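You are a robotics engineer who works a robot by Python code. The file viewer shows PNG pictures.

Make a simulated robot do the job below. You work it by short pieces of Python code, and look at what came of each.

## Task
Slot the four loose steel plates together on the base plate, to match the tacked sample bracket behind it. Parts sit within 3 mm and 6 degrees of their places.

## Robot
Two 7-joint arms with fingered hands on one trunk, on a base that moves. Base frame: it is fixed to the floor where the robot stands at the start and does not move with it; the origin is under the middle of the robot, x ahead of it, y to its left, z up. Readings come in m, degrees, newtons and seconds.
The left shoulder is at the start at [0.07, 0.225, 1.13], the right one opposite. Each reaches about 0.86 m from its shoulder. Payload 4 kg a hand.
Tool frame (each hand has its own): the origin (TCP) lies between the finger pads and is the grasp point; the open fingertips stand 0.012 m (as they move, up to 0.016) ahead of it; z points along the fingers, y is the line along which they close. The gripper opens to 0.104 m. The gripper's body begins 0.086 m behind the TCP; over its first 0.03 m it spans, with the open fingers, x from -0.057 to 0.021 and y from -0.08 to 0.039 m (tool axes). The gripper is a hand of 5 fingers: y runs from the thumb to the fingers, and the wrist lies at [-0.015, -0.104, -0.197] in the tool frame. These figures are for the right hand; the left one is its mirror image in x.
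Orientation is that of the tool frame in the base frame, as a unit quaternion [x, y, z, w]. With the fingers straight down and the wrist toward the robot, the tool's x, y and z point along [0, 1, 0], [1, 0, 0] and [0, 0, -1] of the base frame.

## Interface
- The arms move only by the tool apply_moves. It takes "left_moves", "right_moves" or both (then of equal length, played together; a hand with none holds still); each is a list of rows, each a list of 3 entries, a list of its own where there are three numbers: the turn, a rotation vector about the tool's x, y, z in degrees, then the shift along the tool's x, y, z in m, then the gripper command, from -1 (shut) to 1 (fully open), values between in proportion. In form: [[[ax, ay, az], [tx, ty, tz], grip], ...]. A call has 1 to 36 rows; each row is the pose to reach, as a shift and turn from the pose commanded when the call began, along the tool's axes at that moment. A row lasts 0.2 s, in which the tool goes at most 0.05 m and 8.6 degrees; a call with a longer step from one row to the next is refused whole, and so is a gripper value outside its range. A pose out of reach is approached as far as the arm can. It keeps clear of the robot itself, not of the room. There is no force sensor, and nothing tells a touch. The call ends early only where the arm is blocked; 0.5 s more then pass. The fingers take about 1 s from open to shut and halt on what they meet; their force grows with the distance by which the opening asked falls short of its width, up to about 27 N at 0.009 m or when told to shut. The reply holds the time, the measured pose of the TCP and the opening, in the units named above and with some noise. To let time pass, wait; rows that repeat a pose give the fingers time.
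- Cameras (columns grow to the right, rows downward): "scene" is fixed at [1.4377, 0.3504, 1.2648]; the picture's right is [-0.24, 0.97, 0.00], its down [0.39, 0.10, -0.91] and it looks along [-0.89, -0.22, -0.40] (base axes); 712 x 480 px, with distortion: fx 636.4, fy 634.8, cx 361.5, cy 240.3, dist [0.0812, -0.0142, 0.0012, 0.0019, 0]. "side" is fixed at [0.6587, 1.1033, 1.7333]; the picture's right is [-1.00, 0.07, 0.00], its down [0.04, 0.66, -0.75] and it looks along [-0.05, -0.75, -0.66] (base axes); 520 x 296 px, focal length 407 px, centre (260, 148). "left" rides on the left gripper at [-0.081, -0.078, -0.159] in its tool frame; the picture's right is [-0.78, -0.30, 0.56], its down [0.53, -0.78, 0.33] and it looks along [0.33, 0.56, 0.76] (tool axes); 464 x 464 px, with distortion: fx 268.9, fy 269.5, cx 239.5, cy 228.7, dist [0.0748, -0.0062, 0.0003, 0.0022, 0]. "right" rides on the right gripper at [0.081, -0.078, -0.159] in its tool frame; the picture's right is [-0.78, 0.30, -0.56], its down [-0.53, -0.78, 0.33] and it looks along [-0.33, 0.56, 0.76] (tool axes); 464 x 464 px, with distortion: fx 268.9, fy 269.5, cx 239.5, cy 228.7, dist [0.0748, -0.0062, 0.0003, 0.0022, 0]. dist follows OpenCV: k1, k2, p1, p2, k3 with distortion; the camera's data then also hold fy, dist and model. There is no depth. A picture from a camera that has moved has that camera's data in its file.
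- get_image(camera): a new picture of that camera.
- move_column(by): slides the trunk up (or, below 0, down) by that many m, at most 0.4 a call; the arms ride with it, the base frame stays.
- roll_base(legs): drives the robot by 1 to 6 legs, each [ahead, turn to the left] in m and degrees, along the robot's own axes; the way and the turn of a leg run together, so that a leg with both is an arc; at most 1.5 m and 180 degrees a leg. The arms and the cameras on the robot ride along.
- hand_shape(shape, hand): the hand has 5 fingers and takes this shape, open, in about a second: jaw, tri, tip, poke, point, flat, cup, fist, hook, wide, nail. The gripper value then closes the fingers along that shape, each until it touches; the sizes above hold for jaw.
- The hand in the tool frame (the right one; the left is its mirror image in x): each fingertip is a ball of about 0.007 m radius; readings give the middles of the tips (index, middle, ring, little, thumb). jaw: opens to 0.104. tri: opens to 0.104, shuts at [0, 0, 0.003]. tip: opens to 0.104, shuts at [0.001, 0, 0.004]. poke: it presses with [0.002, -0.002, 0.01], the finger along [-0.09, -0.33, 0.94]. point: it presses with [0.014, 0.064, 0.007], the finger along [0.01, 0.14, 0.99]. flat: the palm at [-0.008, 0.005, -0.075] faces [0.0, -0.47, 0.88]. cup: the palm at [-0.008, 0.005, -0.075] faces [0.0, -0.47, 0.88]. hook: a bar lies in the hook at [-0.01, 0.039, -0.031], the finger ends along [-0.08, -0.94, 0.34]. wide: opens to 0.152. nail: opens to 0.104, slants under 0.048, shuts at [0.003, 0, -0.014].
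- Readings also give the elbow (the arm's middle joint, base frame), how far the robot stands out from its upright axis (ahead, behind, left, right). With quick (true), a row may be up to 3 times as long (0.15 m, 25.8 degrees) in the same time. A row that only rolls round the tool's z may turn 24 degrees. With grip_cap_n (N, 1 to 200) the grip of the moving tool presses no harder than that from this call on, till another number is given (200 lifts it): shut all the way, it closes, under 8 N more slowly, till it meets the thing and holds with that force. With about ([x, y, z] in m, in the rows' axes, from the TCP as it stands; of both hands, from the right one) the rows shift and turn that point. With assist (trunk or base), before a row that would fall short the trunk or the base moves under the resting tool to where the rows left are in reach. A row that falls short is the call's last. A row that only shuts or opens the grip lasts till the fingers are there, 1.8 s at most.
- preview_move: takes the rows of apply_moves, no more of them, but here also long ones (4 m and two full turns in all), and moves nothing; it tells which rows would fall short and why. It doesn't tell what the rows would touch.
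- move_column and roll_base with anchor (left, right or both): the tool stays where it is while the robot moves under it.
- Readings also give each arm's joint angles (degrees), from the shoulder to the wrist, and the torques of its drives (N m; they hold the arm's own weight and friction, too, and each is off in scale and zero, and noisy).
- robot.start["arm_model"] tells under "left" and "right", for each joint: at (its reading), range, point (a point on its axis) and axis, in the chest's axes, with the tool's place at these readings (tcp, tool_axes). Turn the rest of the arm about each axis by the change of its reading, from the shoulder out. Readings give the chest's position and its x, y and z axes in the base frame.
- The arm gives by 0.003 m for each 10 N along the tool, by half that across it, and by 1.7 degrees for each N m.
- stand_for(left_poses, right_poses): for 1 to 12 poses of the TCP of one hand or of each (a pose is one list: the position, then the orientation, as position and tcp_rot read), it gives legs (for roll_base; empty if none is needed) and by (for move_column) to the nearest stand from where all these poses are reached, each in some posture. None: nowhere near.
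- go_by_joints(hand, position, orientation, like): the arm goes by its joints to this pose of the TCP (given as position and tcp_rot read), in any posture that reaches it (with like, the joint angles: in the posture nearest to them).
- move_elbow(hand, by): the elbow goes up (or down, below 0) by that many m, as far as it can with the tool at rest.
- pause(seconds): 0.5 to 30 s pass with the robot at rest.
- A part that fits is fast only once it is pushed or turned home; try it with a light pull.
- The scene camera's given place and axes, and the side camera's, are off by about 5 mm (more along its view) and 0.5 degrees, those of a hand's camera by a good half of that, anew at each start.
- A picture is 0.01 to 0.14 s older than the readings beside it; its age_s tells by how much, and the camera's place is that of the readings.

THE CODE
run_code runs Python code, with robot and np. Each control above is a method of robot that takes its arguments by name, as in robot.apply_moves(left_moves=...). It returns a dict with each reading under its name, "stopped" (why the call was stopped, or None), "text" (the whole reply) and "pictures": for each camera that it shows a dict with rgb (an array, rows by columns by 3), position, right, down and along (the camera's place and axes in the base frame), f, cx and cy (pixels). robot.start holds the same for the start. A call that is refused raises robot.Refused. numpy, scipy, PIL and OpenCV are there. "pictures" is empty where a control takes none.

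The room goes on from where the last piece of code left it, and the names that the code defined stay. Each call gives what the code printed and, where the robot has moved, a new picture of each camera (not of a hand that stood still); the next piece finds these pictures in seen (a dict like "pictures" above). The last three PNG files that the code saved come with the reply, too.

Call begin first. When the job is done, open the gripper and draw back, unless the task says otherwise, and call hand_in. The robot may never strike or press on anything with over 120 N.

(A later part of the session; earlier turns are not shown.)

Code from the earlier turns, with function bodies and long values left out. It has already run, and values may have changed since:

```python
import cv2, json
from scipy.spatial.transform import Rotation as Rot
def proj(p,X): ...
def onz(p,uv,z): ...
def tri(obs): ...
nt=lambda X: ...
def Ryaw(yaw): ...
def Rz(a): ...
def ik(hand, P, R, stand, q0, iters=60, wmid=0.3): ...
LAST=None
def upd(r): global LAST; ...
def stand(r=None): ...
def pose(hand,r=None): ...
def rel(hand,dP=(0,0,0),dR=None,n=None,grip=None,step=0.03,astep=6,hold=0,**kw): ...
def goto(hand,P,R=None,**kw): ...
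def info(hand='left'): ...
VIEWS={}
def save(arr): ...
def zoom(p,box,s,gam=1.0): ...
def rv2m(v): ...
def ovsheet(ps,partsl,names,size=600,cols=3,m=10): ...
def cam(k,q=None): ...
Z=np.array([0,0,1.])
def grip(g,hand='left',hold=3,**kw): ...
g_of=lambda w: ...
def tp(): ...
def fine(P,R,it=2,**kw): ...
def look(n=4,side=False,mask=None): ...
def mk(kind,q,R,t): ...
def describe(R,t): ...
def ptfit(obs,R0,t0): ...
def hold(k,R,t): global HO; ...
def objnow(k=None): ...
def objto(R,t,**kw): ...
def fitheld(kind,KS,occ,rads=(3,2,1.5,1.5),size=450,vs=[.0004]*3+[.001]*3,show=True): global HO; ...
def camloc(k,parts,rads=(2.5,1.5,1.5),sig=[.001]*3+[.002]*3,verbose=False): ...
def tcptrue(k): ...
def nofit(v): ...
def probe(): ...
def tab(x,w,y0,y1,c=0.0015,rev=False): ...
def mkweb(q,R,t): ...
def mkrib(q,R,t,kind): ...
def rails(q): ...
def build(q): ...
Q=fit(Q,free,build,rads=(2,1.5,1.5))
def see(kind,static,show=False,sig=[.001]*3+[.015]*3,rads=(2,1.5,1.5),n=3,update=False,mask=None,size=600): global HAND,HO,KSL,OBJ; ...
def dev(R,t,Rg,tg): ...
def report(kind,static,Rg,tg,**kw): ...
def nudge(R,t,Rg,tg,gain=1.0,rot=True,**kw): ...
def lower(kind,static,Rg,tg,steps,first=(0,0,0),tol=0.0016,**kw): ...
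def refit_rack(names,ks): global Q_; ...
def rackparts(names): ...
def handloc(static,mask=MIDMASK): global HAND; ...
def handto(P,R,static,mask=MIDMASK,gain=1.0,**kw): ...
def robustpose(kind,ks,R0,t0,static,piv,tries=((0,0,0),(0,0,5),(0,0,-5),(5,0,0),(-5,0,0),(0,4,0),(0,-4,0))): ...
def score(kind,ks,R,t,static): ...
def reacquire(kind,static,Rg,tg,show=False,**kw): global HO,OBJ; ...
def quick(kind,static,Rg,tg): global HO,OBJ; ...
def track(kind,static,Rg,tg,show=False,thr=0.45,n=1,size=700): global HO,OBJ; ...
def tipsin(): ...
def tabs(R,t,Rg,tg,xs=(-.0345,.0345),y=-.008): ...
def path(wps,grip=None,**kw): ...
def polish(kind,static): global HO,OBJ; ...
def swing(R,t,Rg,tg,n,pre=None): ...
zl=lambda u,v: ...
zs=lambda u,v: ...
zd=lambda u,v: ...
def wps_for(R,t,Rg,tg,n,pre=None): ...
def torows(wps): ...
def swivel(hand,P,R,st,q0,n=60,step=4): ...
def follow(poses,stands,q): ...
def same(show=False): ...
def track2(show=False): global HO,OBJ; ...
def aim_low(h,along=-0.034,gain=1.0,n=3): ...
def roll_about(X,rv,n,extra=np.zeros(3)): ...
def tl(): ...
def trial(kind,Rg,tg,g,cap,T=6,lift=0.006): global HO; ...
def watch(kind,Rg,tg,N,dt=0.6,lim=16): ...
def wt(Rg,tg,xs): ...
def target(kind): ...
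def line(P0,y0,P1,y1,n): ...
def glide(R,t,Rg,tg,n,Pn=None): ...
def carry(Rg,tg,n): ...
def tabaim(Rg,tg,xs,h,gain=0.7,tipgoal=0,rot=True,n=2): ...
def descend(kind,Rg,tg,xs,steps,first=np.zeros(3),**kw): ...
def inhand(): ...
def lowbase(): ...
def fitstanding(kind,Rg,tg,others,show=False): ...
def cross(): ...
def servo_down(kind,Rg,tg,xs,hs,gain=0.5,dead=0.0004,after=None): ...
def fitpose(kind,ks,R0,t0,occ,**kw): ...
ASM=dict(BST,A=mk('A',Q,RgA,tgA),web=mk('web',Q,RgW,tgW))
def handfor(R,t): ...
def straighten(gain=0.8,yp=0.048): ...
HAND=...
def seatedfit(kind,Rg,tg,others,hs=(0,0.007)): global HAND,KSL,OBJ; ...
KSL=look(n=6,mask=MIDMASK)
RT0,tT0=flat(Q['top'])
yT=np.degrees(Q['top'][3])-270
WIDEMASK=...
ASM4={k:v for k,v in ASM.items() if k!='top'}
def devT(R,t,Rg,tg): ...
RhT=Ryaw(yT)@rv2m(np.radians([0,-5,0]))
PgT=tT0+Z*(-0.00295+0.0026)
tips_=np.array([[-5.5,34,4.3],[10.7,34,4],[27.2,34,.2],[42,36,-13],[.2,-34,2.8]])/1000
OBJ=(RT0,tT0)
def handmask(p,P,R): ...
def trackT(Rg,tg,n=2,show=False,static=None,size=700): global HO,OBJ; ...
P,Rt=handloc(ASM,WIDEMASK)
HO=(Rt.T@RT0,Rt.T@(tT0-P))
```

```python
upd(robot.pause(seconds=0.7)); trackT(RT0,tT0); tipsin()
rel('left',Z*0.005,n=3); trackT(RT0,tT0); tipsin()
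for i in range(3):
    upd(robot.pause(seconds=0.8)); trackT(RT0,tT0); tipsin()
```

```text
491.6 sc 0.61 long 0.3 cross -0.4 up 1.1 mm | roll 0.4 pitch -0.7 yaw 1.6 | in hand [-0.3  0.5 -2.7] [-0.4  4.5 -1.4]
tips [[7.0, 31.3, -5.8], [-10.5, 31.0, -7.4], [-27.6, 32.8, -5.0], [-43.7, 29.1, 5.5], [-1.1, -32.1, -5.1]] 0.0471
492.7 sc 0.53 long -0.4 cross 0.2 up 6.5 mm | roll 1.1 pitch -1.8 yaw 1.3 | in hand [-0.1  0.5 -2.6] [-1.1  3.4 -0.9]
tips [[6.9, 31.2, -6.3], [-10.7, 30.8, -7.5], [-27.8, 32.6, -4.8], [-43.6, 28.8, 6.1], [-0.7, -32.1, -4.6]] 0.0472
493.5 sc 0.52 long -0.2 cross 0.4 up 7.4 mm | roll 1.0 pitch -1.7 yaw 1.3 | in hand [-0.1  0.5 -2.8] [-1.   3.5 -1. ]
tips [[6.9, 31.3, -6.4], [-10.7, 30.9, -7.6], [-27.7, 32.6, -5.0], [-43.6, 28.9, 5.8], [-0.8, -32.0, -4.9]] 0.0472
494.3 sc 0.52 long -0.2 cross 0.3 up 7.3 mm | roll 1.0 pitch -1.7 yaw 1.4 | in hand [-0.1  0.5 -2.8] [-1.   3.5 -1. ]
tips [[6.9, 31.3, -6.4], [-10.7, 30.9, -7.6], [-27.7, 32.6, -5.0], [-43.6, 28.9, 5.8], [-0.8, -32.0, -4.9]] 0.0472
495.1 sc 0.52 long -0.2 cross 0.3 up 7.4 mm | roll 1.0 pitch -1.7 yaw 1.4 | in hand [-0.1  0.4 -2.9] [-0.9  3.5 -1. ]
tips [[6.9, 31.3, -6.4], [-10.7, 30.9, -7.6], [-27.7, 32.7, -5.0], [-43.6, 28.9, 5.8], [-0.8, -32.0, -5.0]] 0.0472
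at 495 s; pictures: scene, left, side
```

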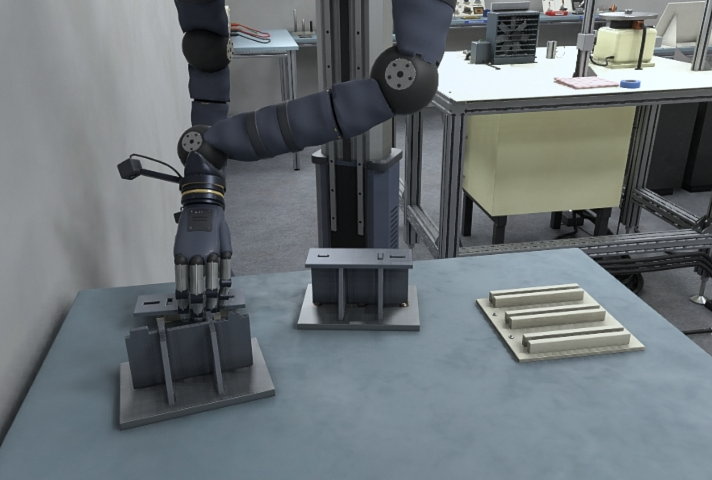

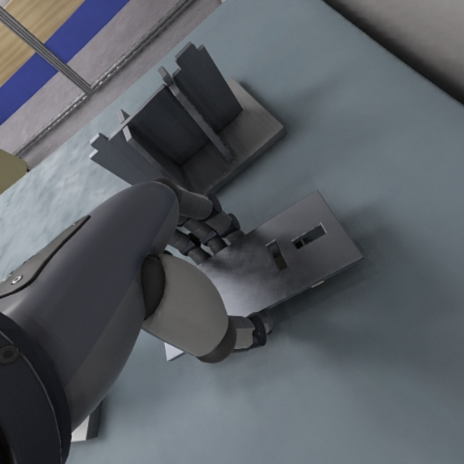

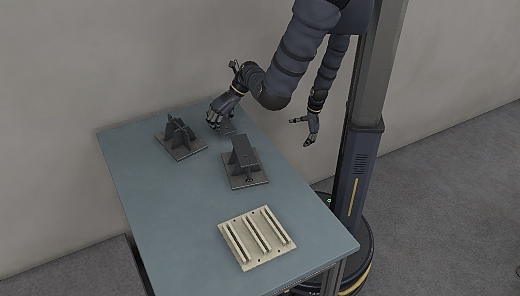

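```python
glide(*OBJ,RT0,tT0+Z*0.02,6); trackT(RT0,tT0); tipsin()
glide(*OBJ,RT0,tT0+Z*0.035,6); trackT(RT0,tT0,show=True); tipsin()
```

```text
497.5 sc 0.13 long -3.5 cross 1.4 up 23.8 mm | roll -3.5 pitch 2.3 yaw -4.9 | in hand [ 2.6  2.3 -6.3] [2.9 5.8 3.6]
tips [[6.3, 27.0, -8.0], [-9.1, 24.0, -9.4], [-25.6, 29.5, -7.9], [-42.0, 20.7, 2.8], [5.8, -30.2, -10.5]] 0.0409
499.2 sc 0.10 long 0.1 cross 1.6 up 31.4 mm | roll 3.0 pitch 4.7 yaw 0.6 | in hand [ 3.7  3.8 -2.7] [-0.6 10.4  3.2]
tips [[9.6, 20.3, -5.0], [-7.0, 21.4, -8.3], [-25.3, 25.0, -7.9], [-41.3, 19.9, 1.8], [6.8, -23.3, -4.2]] 0.0354
at 499 s; pictures: scene, left, side, p87.png
```

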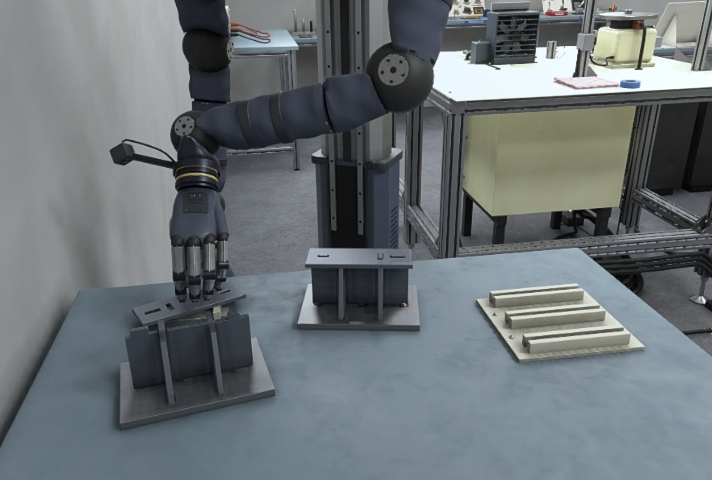

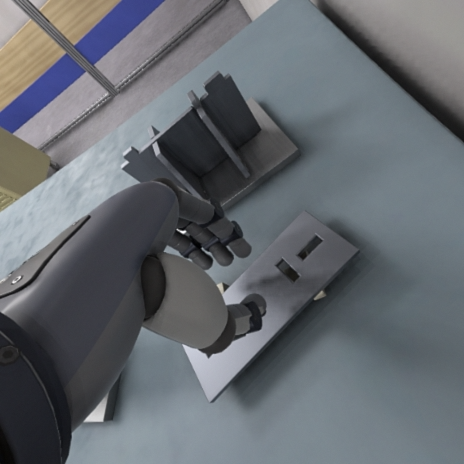

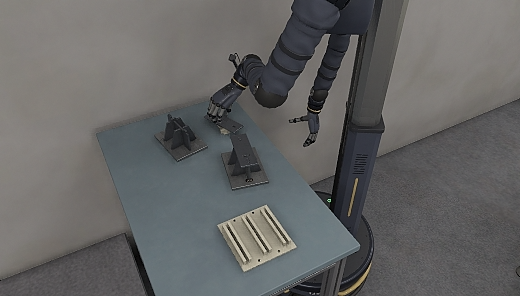

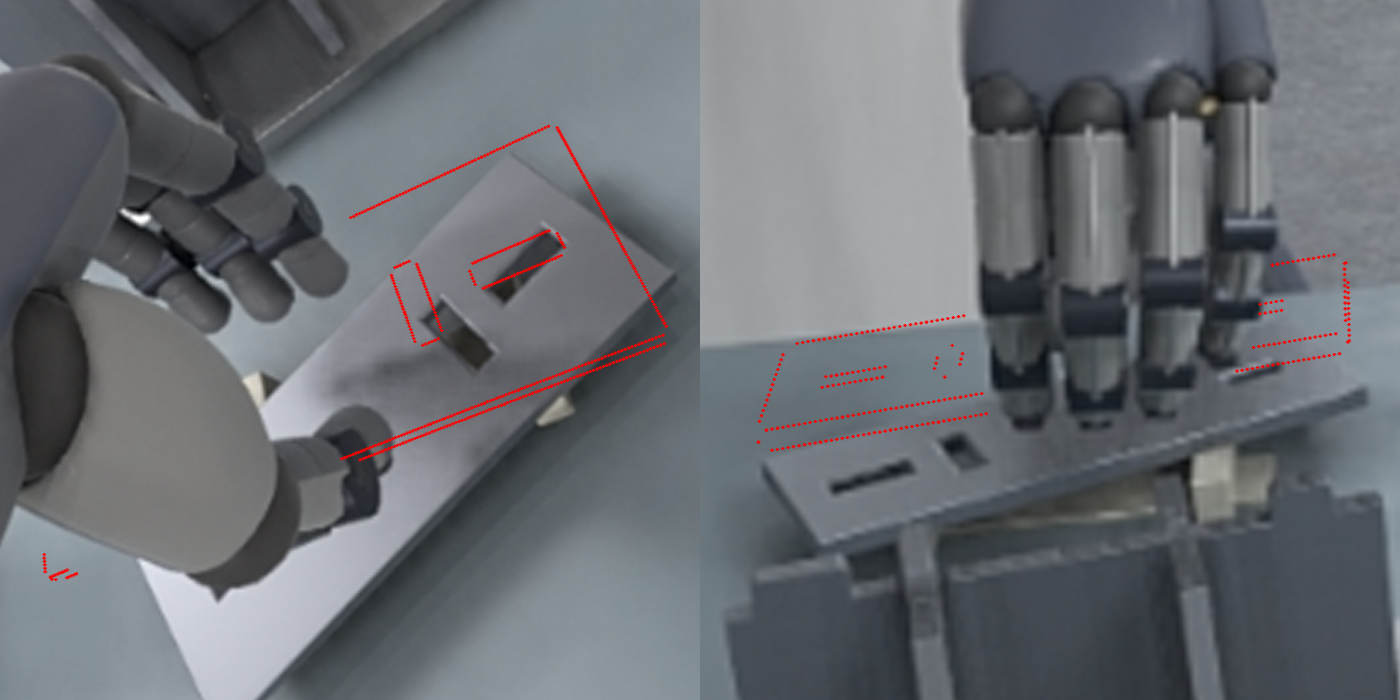

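```python
goto('left',tT0+Z*0.08,Ryaw(yT),step=0.015,grip=g_of(0.074)); info()
ks=look(n=6,mask=WIDEMASK,side=True)
a=zoom(VIEWS[ks[0]],(130,130,430,430),3,0.8); b=zoom(VIEWS[ks[1]],(110,260,290,440),5,0.8)
save(np.hstack([a,b]))
```

```text
left p [ 0.7176 -0.0892  0.8979] nt [ 0.6167 -0.3777] yaw 24.4 z [ 0.     0.004 -1.   ] q [25.0, 0.0, -80.4, 82.1, -10.3, -99.6, 108.2] elb [ 0.61 -0.07  1.13] w 0.0739
at 501 s; pictures: scene, left, side, p88.png
```

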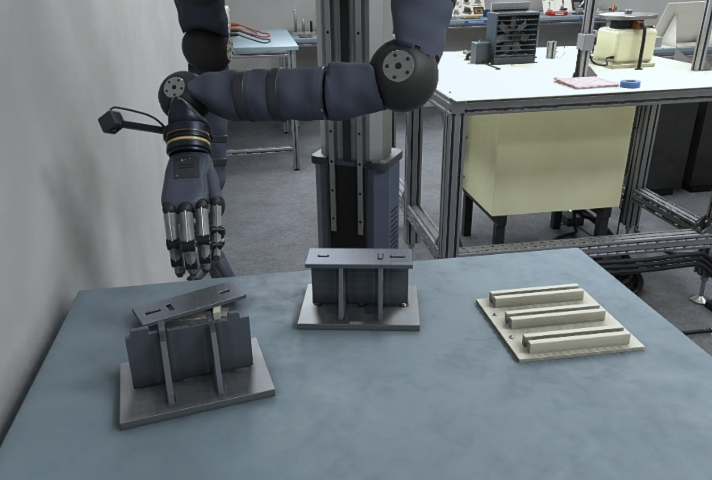

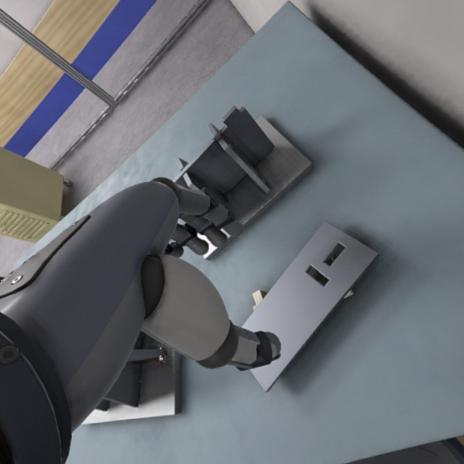

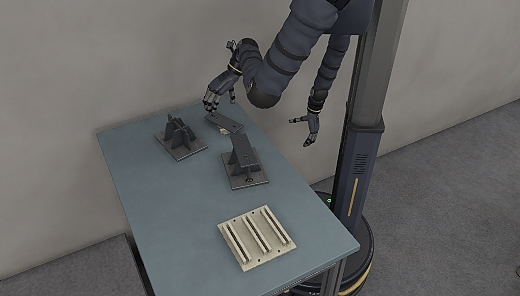

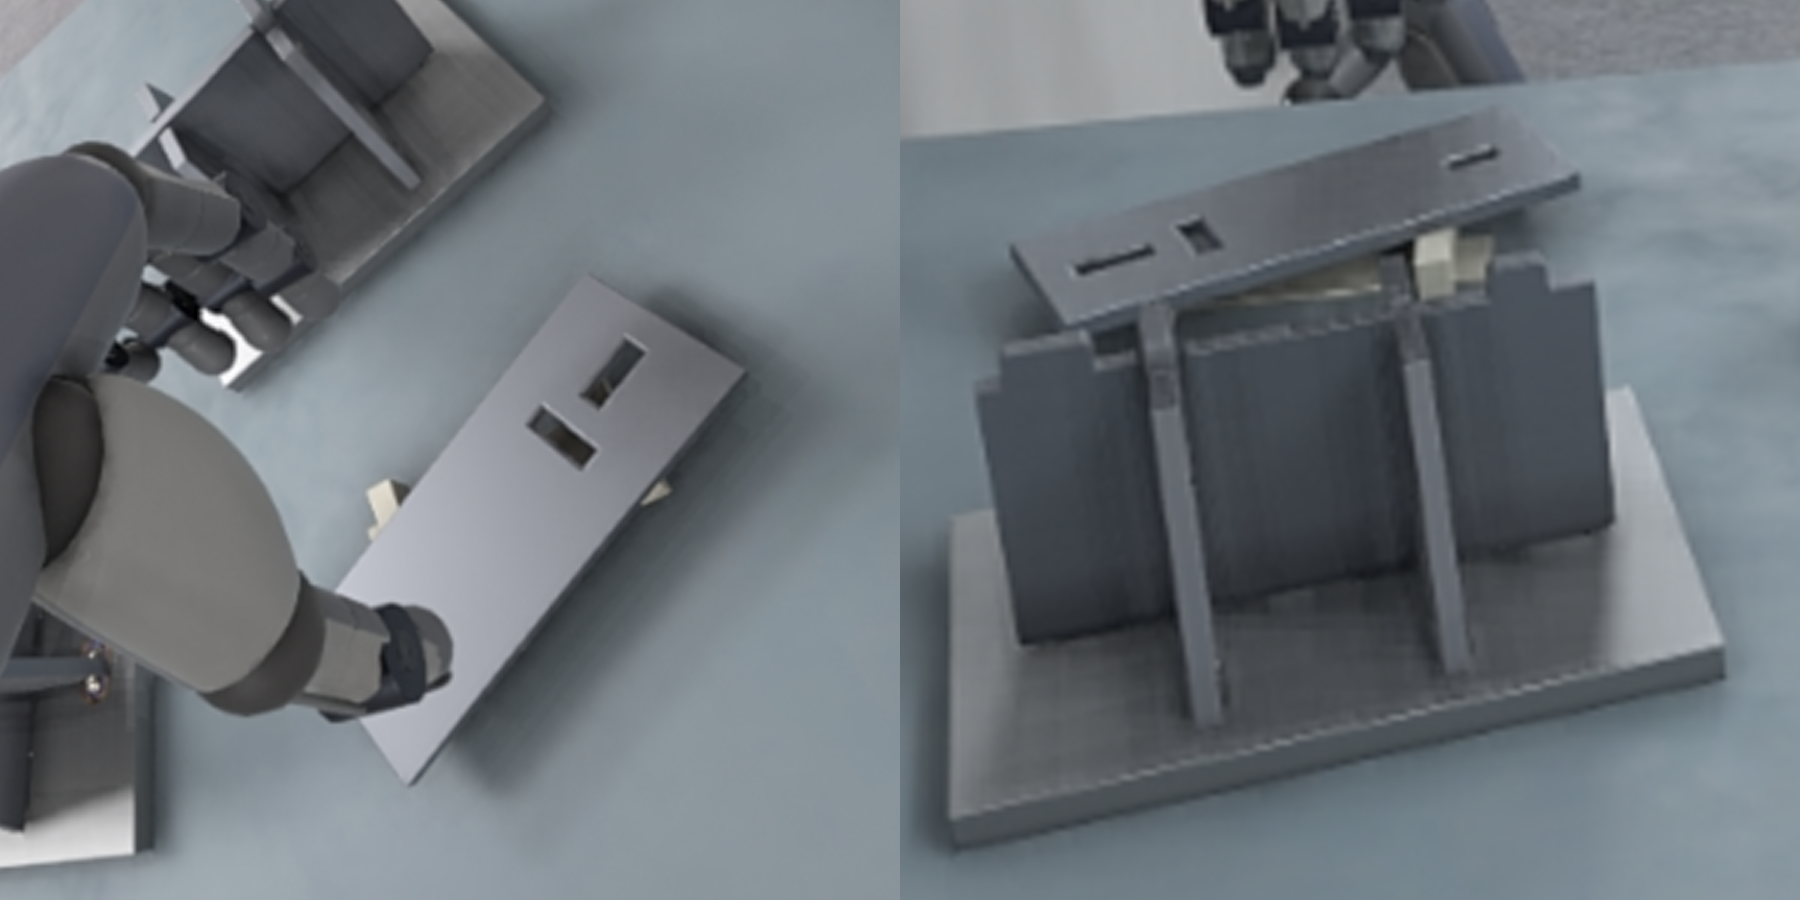

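```python
camloc(ks[0],ASM4)
L=lambda u,v:(130+(u-1)/3,130+(v-1)/3); S=lambda u,v:(110+(u-900-2)/5,260+(v-2)/5)
a_,b_=0.0746,0.027
R,t=ptfit([(ks[0],(a_,b_,0),L(590,277)),(ks[0],(a_,-b_,0),L(746,372)),(ks[0],(-a_,-b_,0),L(412,784)),(ks[1],(a_,-b_,0),S(1012,245)),(ks[1],(-a_,-b_,0),S(1493,108)),(ks[1],(-a_,b_,0),S(1580,174))],Rz(20)@RT0,tT0)
R,t=fitpose('top',ks[:2],R,t,ASM4,rads=(3,2,1.5,1.5),show=True,size=700); print(devT(R,t,RT0,tT0)); RT1,tT1=R,t
```

```text
[-0.4 -0.6  0.5 -0.3 -0.2  0.8 -0.8  0.7  2.1 -0.4 -0.7  0.7]
n 679 wrms 0.24 inl 0.93
sd [0.1 0.1 0.1 4.7 3.8 1.6]
long 2.3 cross -8.8 up 0.1 mm | roll 0.1 pitch -0.1 yaw 23.3
at 501 s; pictures: p89.png
```

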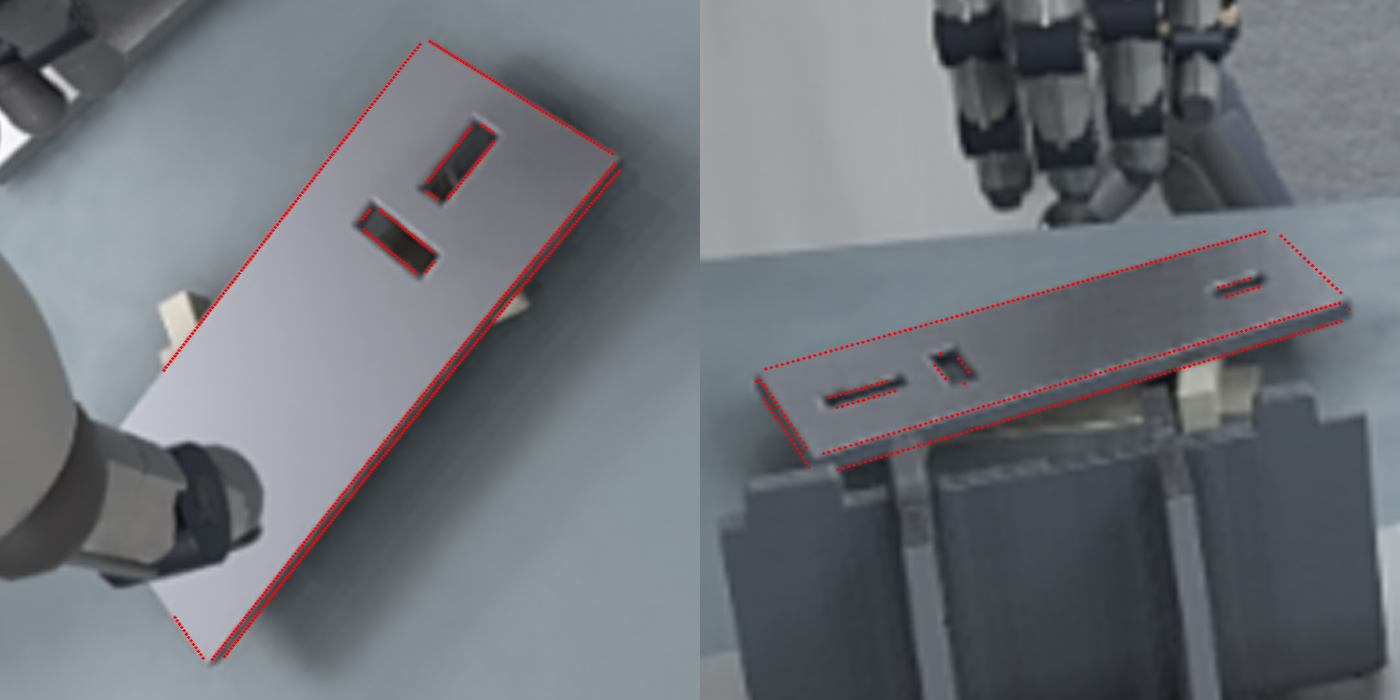

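```python
a=zoom(VIEWS[ks[0]],(240,275,290,325),14,0.8); b=zoom(VIEWS[ks[0]],(325,270,375,320),14,0.8); c=zoom(VIEWS[ks[1]],(190,290,240,340),14,0.8)
save(np.hstack([a,b,c]))
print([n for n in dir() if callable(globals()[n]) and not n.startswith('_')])
```

```text
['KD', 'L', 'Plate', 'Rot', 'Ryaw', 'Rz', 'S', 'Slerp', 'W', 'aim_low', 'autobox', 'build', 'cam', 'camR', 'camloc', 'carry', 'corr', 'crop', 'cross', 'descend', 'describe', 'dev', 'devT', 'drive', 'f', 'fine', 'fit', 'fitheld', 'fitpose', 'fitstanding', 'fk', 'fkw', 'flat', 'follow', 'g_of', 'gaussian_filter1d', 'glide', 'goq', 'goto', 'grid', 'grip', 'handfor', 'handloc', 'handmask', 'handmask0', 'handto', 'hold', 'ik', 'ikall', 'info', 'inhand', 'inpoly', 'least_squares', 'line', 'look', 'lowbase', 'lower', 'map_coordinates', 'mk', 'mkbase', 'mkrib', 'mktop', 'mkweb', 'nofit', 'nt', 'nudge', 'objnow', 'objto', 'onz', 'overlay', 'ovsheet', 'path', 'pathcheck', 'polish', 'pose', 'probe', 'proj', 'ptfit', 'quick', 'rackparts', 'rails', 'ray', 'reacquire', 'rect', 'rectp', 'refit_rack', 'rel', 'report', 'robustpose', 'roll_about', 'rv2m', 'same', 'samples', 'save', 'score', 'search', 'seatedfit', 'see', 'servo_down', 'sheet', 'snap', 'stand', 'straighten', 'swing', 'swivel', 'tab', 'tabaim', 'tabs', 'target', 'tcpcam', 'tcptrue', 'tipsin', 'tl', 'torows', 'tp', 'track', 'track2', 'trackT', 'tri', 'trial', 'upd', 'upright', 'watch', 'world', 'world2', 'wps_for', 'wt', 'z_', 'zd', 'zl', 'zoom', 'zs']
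at 501 s; pictures: none, as the robot has not moved
```

View /workdir/runs/start0/p90.png

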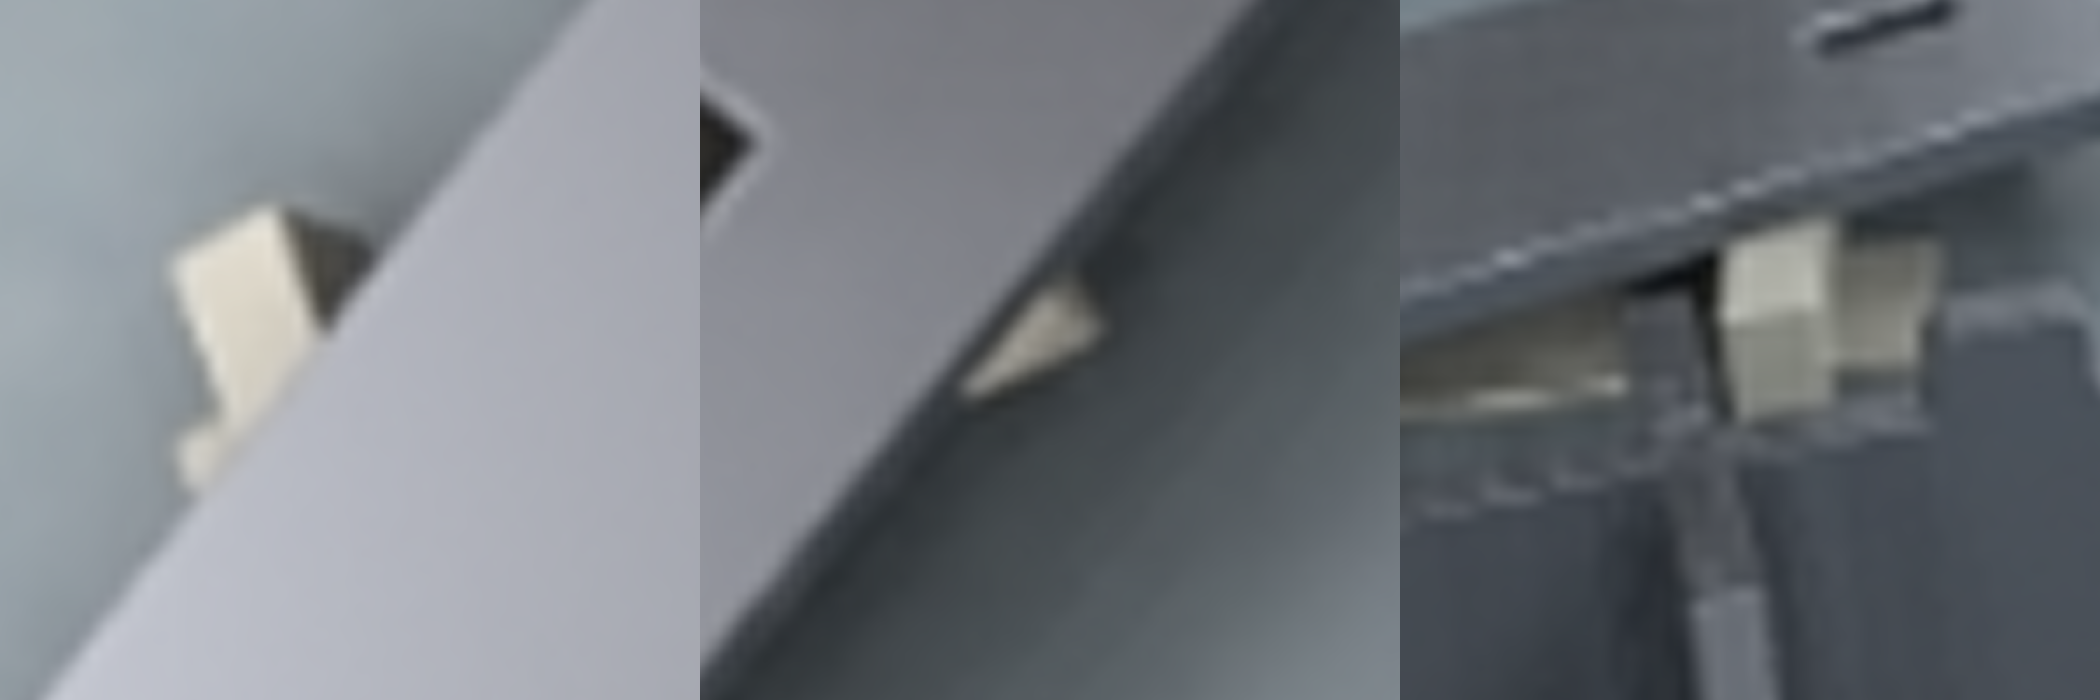

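```python
cL,cS=cam(ks[0]),cam(ks[1])
A_=lambda u,v:(240+(u-6.5)/14,275+(v-6.5)/14); B_=lambda u,v:(325+(u-700-6.5)/14,270+(v-6.5)/14); C_=lambda u,v:(190+(u-1400-6.5)/14,290+(v-6.5)/14)
loc=lambda X:((X-tT0)@RT0*1000).round(1)
for nm,c_,uv,z in (('rail c1',cL,A_(168,260),.8136),('rail c2',cL,A_(275,203),.8136),('foot',cL,A_(176,440),.803),('near corner',cL,B_(1106,328),.803),('near corner hi',cL,B_(1106,328),.8136),('S rail',cS,C_(1722,325),.8136),('S rail2',cS,C_(1822,312),.8136),('S foot',cS,C_(1920,365),.803),('S foot edge',cS,C_(1450,412),.803)):
    print(nm,loc(onz(c_,uv,z)))
X,e=tri([(cL,A_(275,203)),(cS,C_(1722,325))]); print(loc(X),e)
st=stand()
for y_ in (24.4,33.7,47.7):
    q_,err,mg,el=ik('left',tT1,Ryaw(y_)@rv2m(np.radians([0,-5,0])),st,LAST['left_joint angles'],iters=60,wmid=0.1); print(y_,q_.round(0),round(mg),round(float(err),4))
```

```text
rail c1 [-40.4  20.6  -5.9]
rail c2 [-30.7  20.3  -5.9]
foot [-50.   12.3 -16.5]
near corner [ 47.2 -19.8 -16.5]
near corner hi [ 48.6 -22.2  -5.9]
S rail [-30.7  22.3  -5.9]
S rail2 [-40.5  21.6  -5.9]
S foot [-49.2  15.7 -16.5]
S foot edge [ -2.5  15.8 -16.5]
[-30.8  20.7  -6.7] [array([ 0.2, -0.1]), array([ 0.2, -0.1])]
24.4 [ 13.  -3. -70.  68. -27. -80. 109.] 20 0.0
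33.7 [ 12.  -7. -67.  64. -28. -84. 115.] 16 0.0
47.7 [ 13. -13. -63.  57. -28. -89. 125.] 10 0.0
at 501 s; pictures: none, as the robot has not moved
```

```python
def TIPS(w): 
    h=w/2+0.008
    return np.array([[-.0055,h,.0043],[.0107,h,.004],[.0272,h,.0002],[.042,h,-.013],[.0002,-h,.0028]])
def railclear(P,R,w):
    X=(TIPS(w)@R.T+P-tT0)@RT0; out=[]
    for x in X:
        d=np.maximum(0,[abs(abs(x[0])-.0357)-.005,abs(x[1])-.021,x[2]+.0059]); out.append(np.linalg.norm(d)-.007)
    return (np.array(out)*1000).round(1)
def gripposeT(R,t,xoff=0.0,tilt=2,mid=0.0024):
    y=np.degrees(np.arctan2(R[1,0],R[0,0]))+90; Rh=Ryaw(y)@rv2m(np.radians([0,-tilt,0]))
    return t+R[:,0]*xoff+Z*(-0.00295+mid),Rh
for xo in (0,0.012,0.018,0.022):
    P_,R_=gripposeT(RT1,tT1,xo,2); print(xo,railclear(P_,R_,0.070),railclear(P_,R_,0.048))
P_,R_=gripposeT(RT1,tT1,0.02,2); print(((TIPS(.05)@R_.T+P_-tT1)@RT1*1000).round(1))
```

```text
0 [17.3  1.4 -2.7 14.4 22.8] [18.6  3.7 -2.7 12.1 16.6]
0.012 [26.7 13.1 -1.  10.2 15.8] [18.8 14.6  0.7 10.   6.7]
0.018 [23.5 19.   3.6 10.  13.4] [14.4 20.3  5.6 10.   3.5]
0.022 [21.8 23.   7.2 10.1 11.8] [12.  23.9  9.1 10.1  2. ]
[[ 25.6  33.   -4.7]
 [  9.4  33.   -5. ]
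 [ -7.2  33.   -1.7]
 [-22.4  33.   11. ]
 [ 19.9 -33.   -3.3]]
at 501 s; pictures: none, as the robot has not moved
```

```python
ASM['top']=mk('top',Q,RT1,tT1)
Pg,Rh=gripposeT(RT1,tT1,0.018,2)
goto('left',Pg+Z*0.04,Rh,step=0.015,grip=g_of(0.070)); info()
handloc(ASM,WIDEMASK)
handto(Pg+Z*0.018,Rh,ASM,mask=WIDEMASK,gain=0.8,step=0.008)
handto(Pg+Z*0.005,Rh,ASM,mask=WIDEMASK,gain=0.7,step=0.006)
handto(Pg+Z*0.0005,Rh,ASM,mask=WIDEMASK,gain=0.7,n=2)
OBJ=(RT1,tT1); tipsin(); info()
```

```text
left p [ 0.7259 -0.1082  0.86  ] nt [ 0.6164 -0.3984] yaw 48.2 z [ 0.026 -0.027 -0.999] q [36.7, -11.2, -95.1, 59.0, 14.5, -98.4, 140.5] elb [ 0.62 -0.15  1.17] w 0.0701
hand err (tool axes) mm [ -0.2   1.1 -12. ] deg [ 0.  -0.1  0.1]
hand err (tool axes) mm [ -0.7   1.  -25.2] deg [ 0.1 -0.1  0.1]
hand err (tool axes) mm [ -1.    1.1 -29.6] deg [ 0.1 -0.1  0.1]
tips [[24.2, 42.8, 26.4], [7.7, 42.7, 25.1], [-9.9, 44.0, 27.7], [-24.3, 44.4, 39.8], [18.1, -41.6, 26.4]] 0.0701
left p [ 0.7273 -0.1082  0.8477] nt [ 0.6176 -0.399 ] yaw 47.7 z [ 0.026 -0.027 -0.999] q [42.2, -13.2, -106.9, 55.7, 26.6, -93.4, 146.6] elb [ 0.63 -0.17  1.19] w 0.0701
at 505 s; pictures: scene, left, side
```

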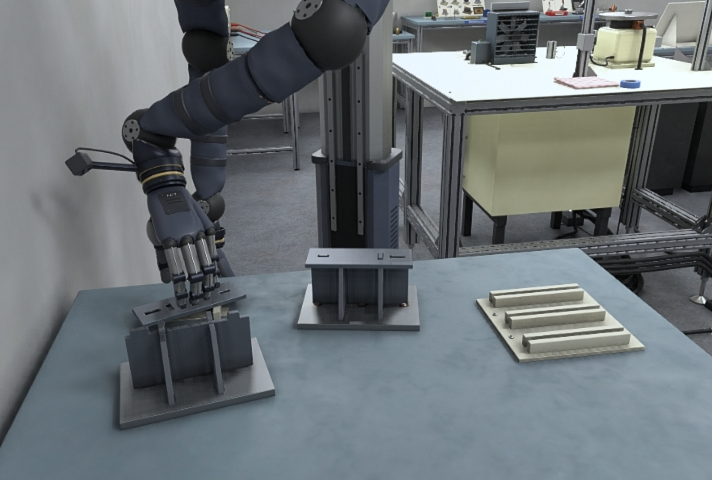

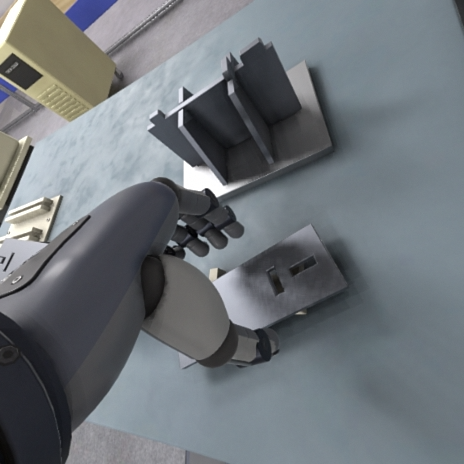

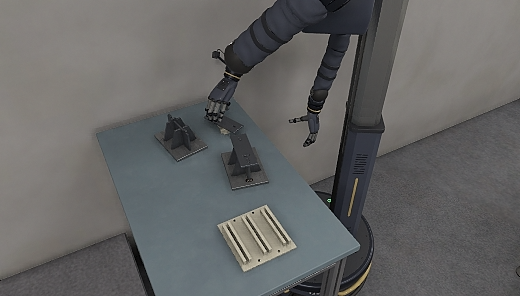

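```python
print(LAST['stopped']); print(LAST['text'][:700])
print(robot.preview_move(left_moves=torows([(-Z*0.03,np.eye(3))]))['text'])
```

```text
None
time: 504.5
left_position: [0.7273, -0.1082, 0.8477]
left_tcp_rot: [0.361, 0.932, -0.008, 0.017]
left_grip_width: 0.0701
left_shape: jaw
left_fingertips: [[-0.006, 0.0417, 0.0033], [0.0105, 0.0415, 0.004], [0.028, 0.0428, 0.0008], [0.042, 0.0431, -0.0118], [-0.0001, -0.0428, 0.0033]]
left_joint angles: [42.2, -13.2, -106.9, 55.7, 26.6, -93.4, 146.6]
left_joint torques: [10.54, -6.63, 3.96, 2.9, -0.46, -0.83, 0.21]
left_elbow: [0.6419, 0.1064, 1.1939]
left hand out of reach, approached as far as the arm can: row 1 (row 1: the arm would meet the robot's body; short by 0.015 m and 0.0 degrees)
right_position: [0.3931, -0.2821, 0.6023]
right_tcp_rot: [-0.446, 0.805, -0.29, 0.263]
right_grip_widt
left hand would fall short: row 1 (row 1: the arm would meet the robot's body; short by 0.03 m and 0.0 degrees; the last pose is in reach with the trunk moved by -0.05 m; with assist the robot looks for a place from which the rows are in reach)
left fingertips at the last pose, as now bent (base frame): [[0.759, -0.081, 0.813], [0.747, -0.07, 0.813], [0.735, -0.057, 0.816], [0.724, -0.048, 0.828], [0.697, -0.14, 0.814]]
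at 505 s; pictures: scene, side
```

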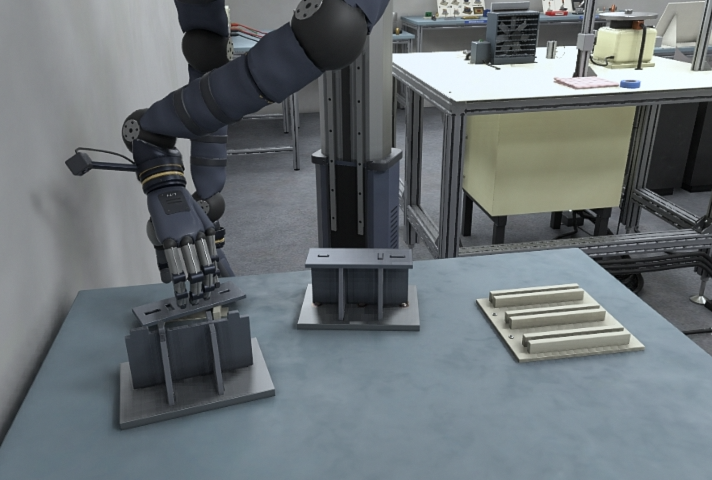

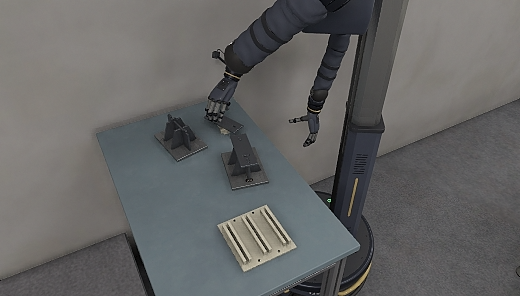

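```python
rel('left',Z*0.03,n=3); info()
r=upd(robot.roll_base(legs=[[0,-6]],anchor='left')); print(r['stopped']); info(); print(stand())
r=upd(robot.move_column(by=-0.05,anchor='left')); print(r['stopped']); info(); print(stand(), nt(np.array(LAST['right_position'])))
P,R=pose('left')
Pe,Re=gripposeT(RT0,tT0,0.018,2)
print(robot.preview_move(left_moves=torows([(Pg-Z*0.015-P,Rh@R.T),(Pe-P,Re@R.T)]))['text'])
```

```text
left p [ 0.7264 -0.1057  0.8776] nt [ 0.6179 -0.3963] yaw 47.7 z [ 0.026 -0.027 -0.999] q [42.5, -10.3, -101.8, 63.7, 23.5, -99.7, 145.0] elb [ 0.64 -0.16  1.19] w 0.0701
None
left p [ 0.7263 -0.1053  0.8777] nt [ 0.6179 -0.3959] yaw 47.7 z [ 0.026 -0.027 -0.999] q [42.1, -4.0, -99.0, 69.4, 23.4, -102.3, 148.4] elb [ 0.66 -0.17  1.18] w 0.0701
(0.3508, 0.0154, -14.0, 1.4293)
None
left p [ 0.7266 -0.1053  0.8781] nt [ 0.6182 -0.3961] yaw 47.7 z [ 0.029 -0.026 -0.999] q [45.4, -1.7, -96.4, 79.3, 25.6, -110.1, 148.6] elb [ 0.68 -0.16  1.15] w 0.0701
(0.3508, 0.0154, -14.0, 1.3801) [ 0.213  -0.4082  0.5509]
every row is in reach
left fingertips at the last pose, as now bent (base frame): [[0.768, -0.094, 0.815], [0.761, -0.079, 0.814], [0.755, -0.063, 0.818], [0.749, -0.049, 0.829], [0.688, -0.124, 0.816]]
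at 509 s; pictures: scene, right, left, side
```

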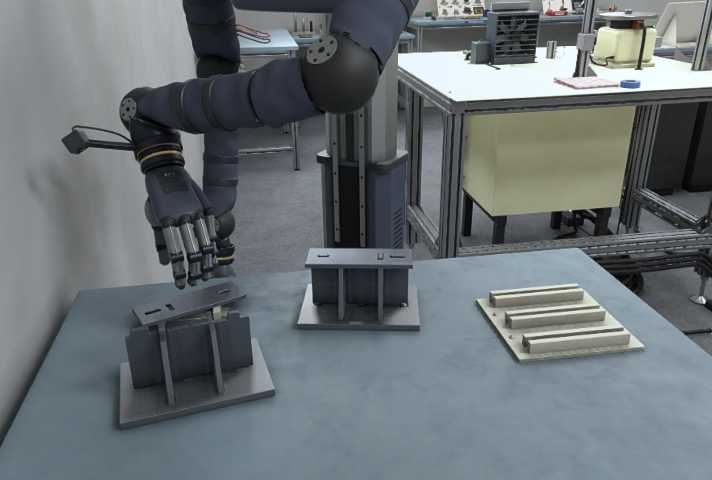

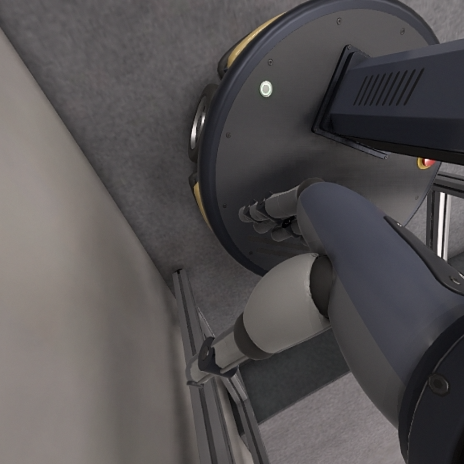

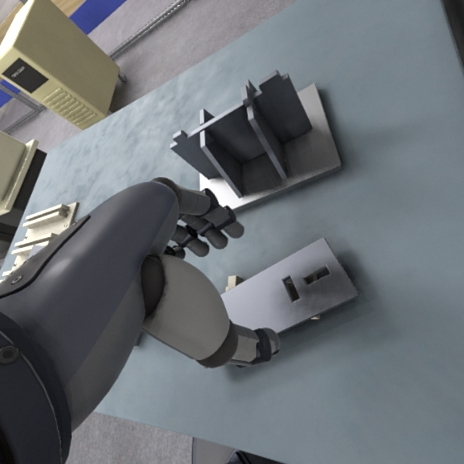

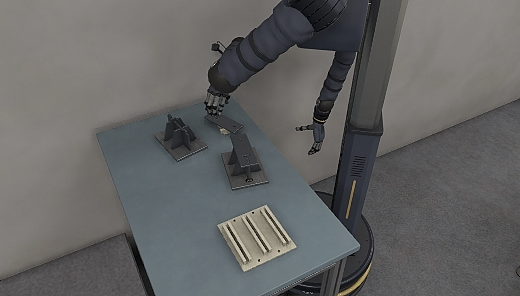

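```python
handloc(ASM,WIDEMASK)
handto(Pg+Z*0.025,Rh,ASM,mask=WIDEMASK,gain=0.9,step=0.012)
handto(Pg+Z*0.008,Rh,ASM,mask=WIDEMASK,gain=0.7,step=0.006)
handto(Pg+Z*0.001,Rh,ASM,mask=WIDEMASK,gain=0.7,n=3)
OBJ=(RT1,tT1); tipsin(); info()
rel('left',grip=g_of(0.060),n=1,hold=1,grip_cap_n=6); P,Rt=handloc(ASM,WIDEMASK); tipsin()
```

```text
hand err (tool axes) mm [ 0.6 -0.7  1.7] deg [ 0.  -0.2  0.1]
hand err (tool axes) mm [-0.6  0.5 -1. ] deg [ 0.  -0.2  0. ]
hand err (tool axes) mm [0.2 0.5 0.6] deg [-0.3  0.2  0. ]
tips [[23.9, 42.2, -3.1], [7.4, 42.0, -4.3], [-10.2, 43.3, -1.6], [-24.5, 43.6, 10.5], [18.0, -42.3, -3.6]] 0.0701
left p [ 0.7256 -0.107   0.8177] nt [ 0.6166 -0.3972] yaw 47.5 z [ 0.024 -0.02  -0.999] q [38.4, -4.9, -94.7, 66.3, 17.8, -102.0, 144.8] elb [ 0.65 -0.16  1.12] w 0.0701
tips [[25.2, 36.1, -4.4], [7.3, 38.1, -4.7], [-10.5, 37.6, -1.0], [-23.5, 36.4, 10.0], [17.3, -37.5, -3.6]] 0.0605
at 513 s; pictures: scene, left, side
```

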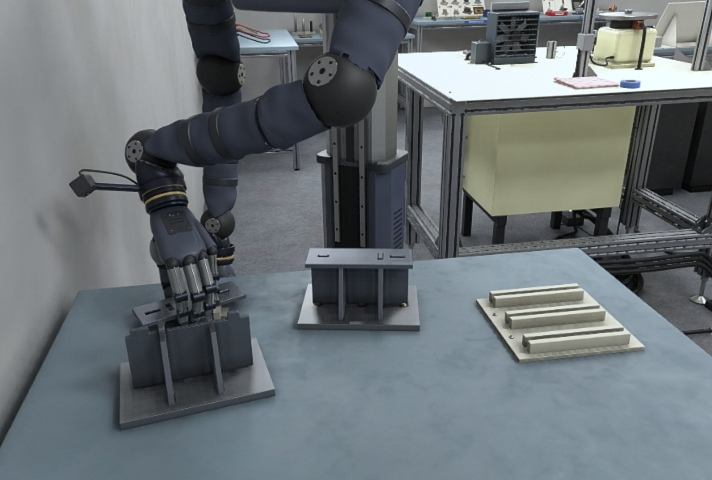

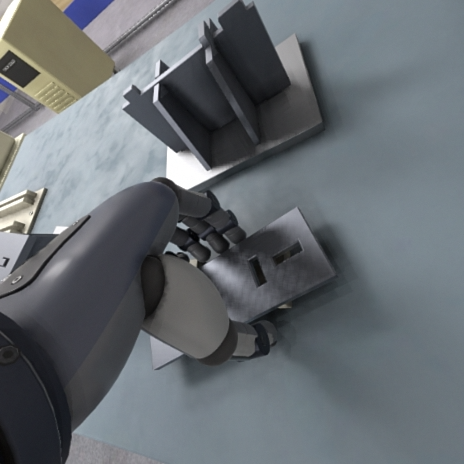

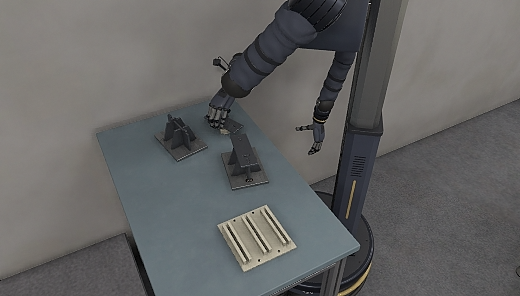

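```python
def toolt(): print('     tool tips',(np.array(LAST['left_fingertips'])*1000).round(1).tolist(),LAST['left_grip_width'])
def okT(): return score('top',KSL,*OBJ,ASM4)>0.4
HO=(Rt.T@RT1,Rt.T@(tT1-P))
rel('left',grip=g_of(0.044),n=1,hold=3,grip_cap_n=8); trackT(RT0,tT0); tipsin(); toolt()
for s in (0.3,0.5,1.0):
    if not okT(): print('lost'); break
    R,t=OBJ; yw=Rot.from_matrix(RT0@R.T).as_rotvec()[2]; d=(tT0-t)*s; d[2]=0
    glide(R,t,rv2m(np.array([0,0,yw*s]))@R,t+d,6); trackT(RT0,tT0); tipsin(); toolt()
```

```text
514.5 sc 0.61 long 2.4 cross -9.5 up 0.2 mm | roll 0.2 pitch 0.1 yaw 24.0 | in hand [17.9 -0.7 -0.9] [ 0.1  1.8 -0.7]
tips [[24.7, 31.9, -4.4], [7.2, 32.7, -4.7], [-10.0, 32.8, -1.9], [-24.2, 29.2, 10.4], [18.6, -32.7, -4.4]] 0.0489
     tool tips [[-6.3, 31.5, 4.3], [11.3, 32.1, 4.0], [28.4, 32.0, 0.7], [42.1, 28.3, -12.1], [-0.9, -33.1, 4.0]] 0.0489
516.1 sc 0.59 long 1.2 cross -6.6 up 0.4 mm | roll 0.3 pitch 0.0 yaw 17.5 | in hand [17.9 -1.  -0.5] [-0.4  1.6 -1. ]
tips [[23.7, 31.1, -4.1], [7.3, 32.9, -4.5], [-9.8, 33.1, -1.7], [-23.9, 29.8, 10.8], [18.4, -32.5, -3.8]] 0.0483
     tool tips [[-5.1, 30.6, 4.1], [11.3, 32.1, 4.0], [28.4, 32.0, 0.7], [42.1, 28.3, -12.1], [-0.9, -33.1, 4.0]] 0.0483
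517.6 sc 0.66 long -0.2 cross -3.3 up 0.3 mm | roll 0.0 pitch 0.1 yaw 8.3 | in hand [18.  -1.2 -1.1] [ 0.1  1.8 -0.6]
tips [[23.6, 31.6, -4.4], [7.2, 33.2, -4.8], [-10.0, 33.3, -2.1], [-24.1, 29.7, 10.3], [18.7, -32.1, -4.6]] 0.0486
     tool tips [[-5.1, 30.6, 4.1], [11.3, 32.1, 4.0], [28.4, 32.0, 0.7], [42.1, 28.3, -12.1], [-0.9, -33.1, 4.0]] 0.0486
519.1 sc 0.61 long -0.4 cross -0.6 up 0.5 mm | roll 0.0 pitch -0.1 yaw -0.2 | in hand [18.1 -1.1 -0.7] [ 0.1  1.7 -0.6]
tips [[23.7, 31.5, -4.0], [7.3, 33.1, -4.4], [-9.9, 33.2, -1.6], [-24.0, 29.6, 10.7], [18.8, -32.2, -4.2]] 0.0486
     tool tips [[-5.1, 30.6, 4.1], [11.3, 32.1, 4.0], [28.4, 32.0, 0.7], [42.1, 28.3, -12.1], [-0.9, -33.1, 4.0]] 0.0486
at 519 s; pictures: scene, left, side
```

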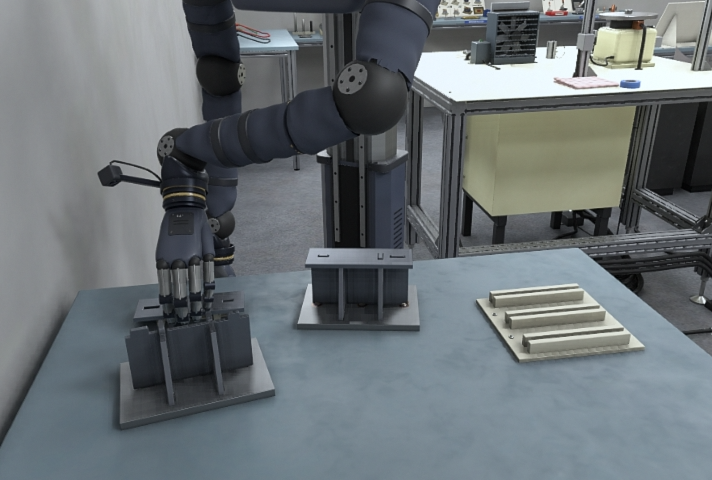

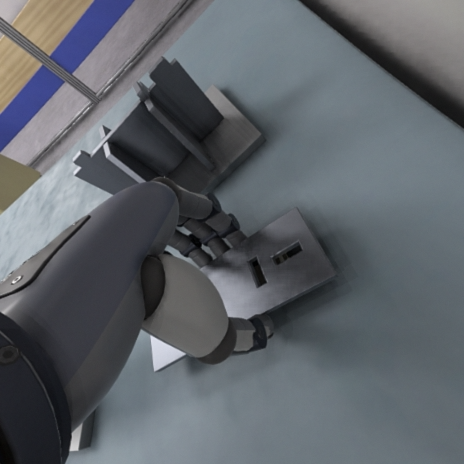

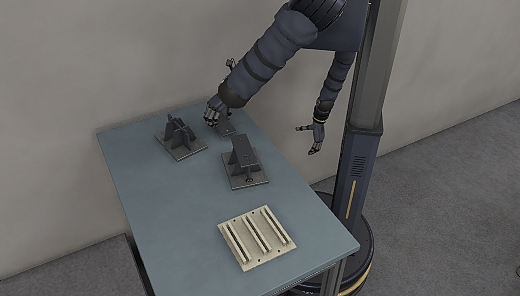

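```python
rel('left',grip=g_of(0.070),n=1,hold=1)
KSL=look(n=4,mask=WIDEMASK); camloc(KSL[0],dict(ASM4,top=nofit(mk('top',Q,RT0,tT0))))
RT1,tT1=fitpose('top',KSL,RT0,tT0,ASM4,rads=(3,2,1.5),show=False,verbose=False,sig=[.003,.003,.0002,.002,.002,.05]); print(devT(RT1,tT1,RT0,tT0))
ASM['top']=mk('top',Q,RT1,tT1)
Pg,Rh=gripposeT(RT1,tT1,-0.001,2)
handloc(ASM,WIDEMASK)
handto(Pg+Z*0.003,Rh,ASM,mask=WIDEMASK,gain=0.95,step=0.006)
handto(Pg+Z*0.0004,Rh,ASM,mask=WIDEMASK,gain=0.7,n=2)
OBJ=(RT1,tT1); tipsin()
rel('left',grip=g_of(0.060),n=1,hold=1); P,Rt=handloc(ASM,WIDEMASK); tipsin(); info()
```

```text
long 0.7 cross -0.2 up 0.2 mm | roll 0.0 pitch 0.0 yaw -0.3
hand err (tool axes) mm [ 0.6  1.9 -0. ] deg [-0.2  0.1  0.2]
hand err (tool axes) mm [-1.4  0.2  0.2] deg [ 0.2  0.2 -0.3]
tips [[6.6, 42.0, -3.9], [-11.0, 42.2, -4.5], [-27.6, 42.3, -1.6], [-41.9, 40.3, 9.4], [0.0, -43.4, -3.0]] 0.0701
tips [[6.3, 37.5, -4.1], [-11.1, 39.0, -4.8], [-28.0, 38.1, -0.8], [-42.1, 36.2, 9.1], [0.7, -37.7, -3.3]] 0.0604
left p [ 0.7211 -0.091   0.8194] nt [ 0.6191 -0.3808] yaw 24.2 z [ 0.009 -0.03  -1.   ] q [36.7, 5.0, -96.9, 81.1, 6.9, -95.9, 128.5] elb [ 0.68 -0.11  1.11] w 0.0604
at 524 s; pictures: scene, left, side
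```

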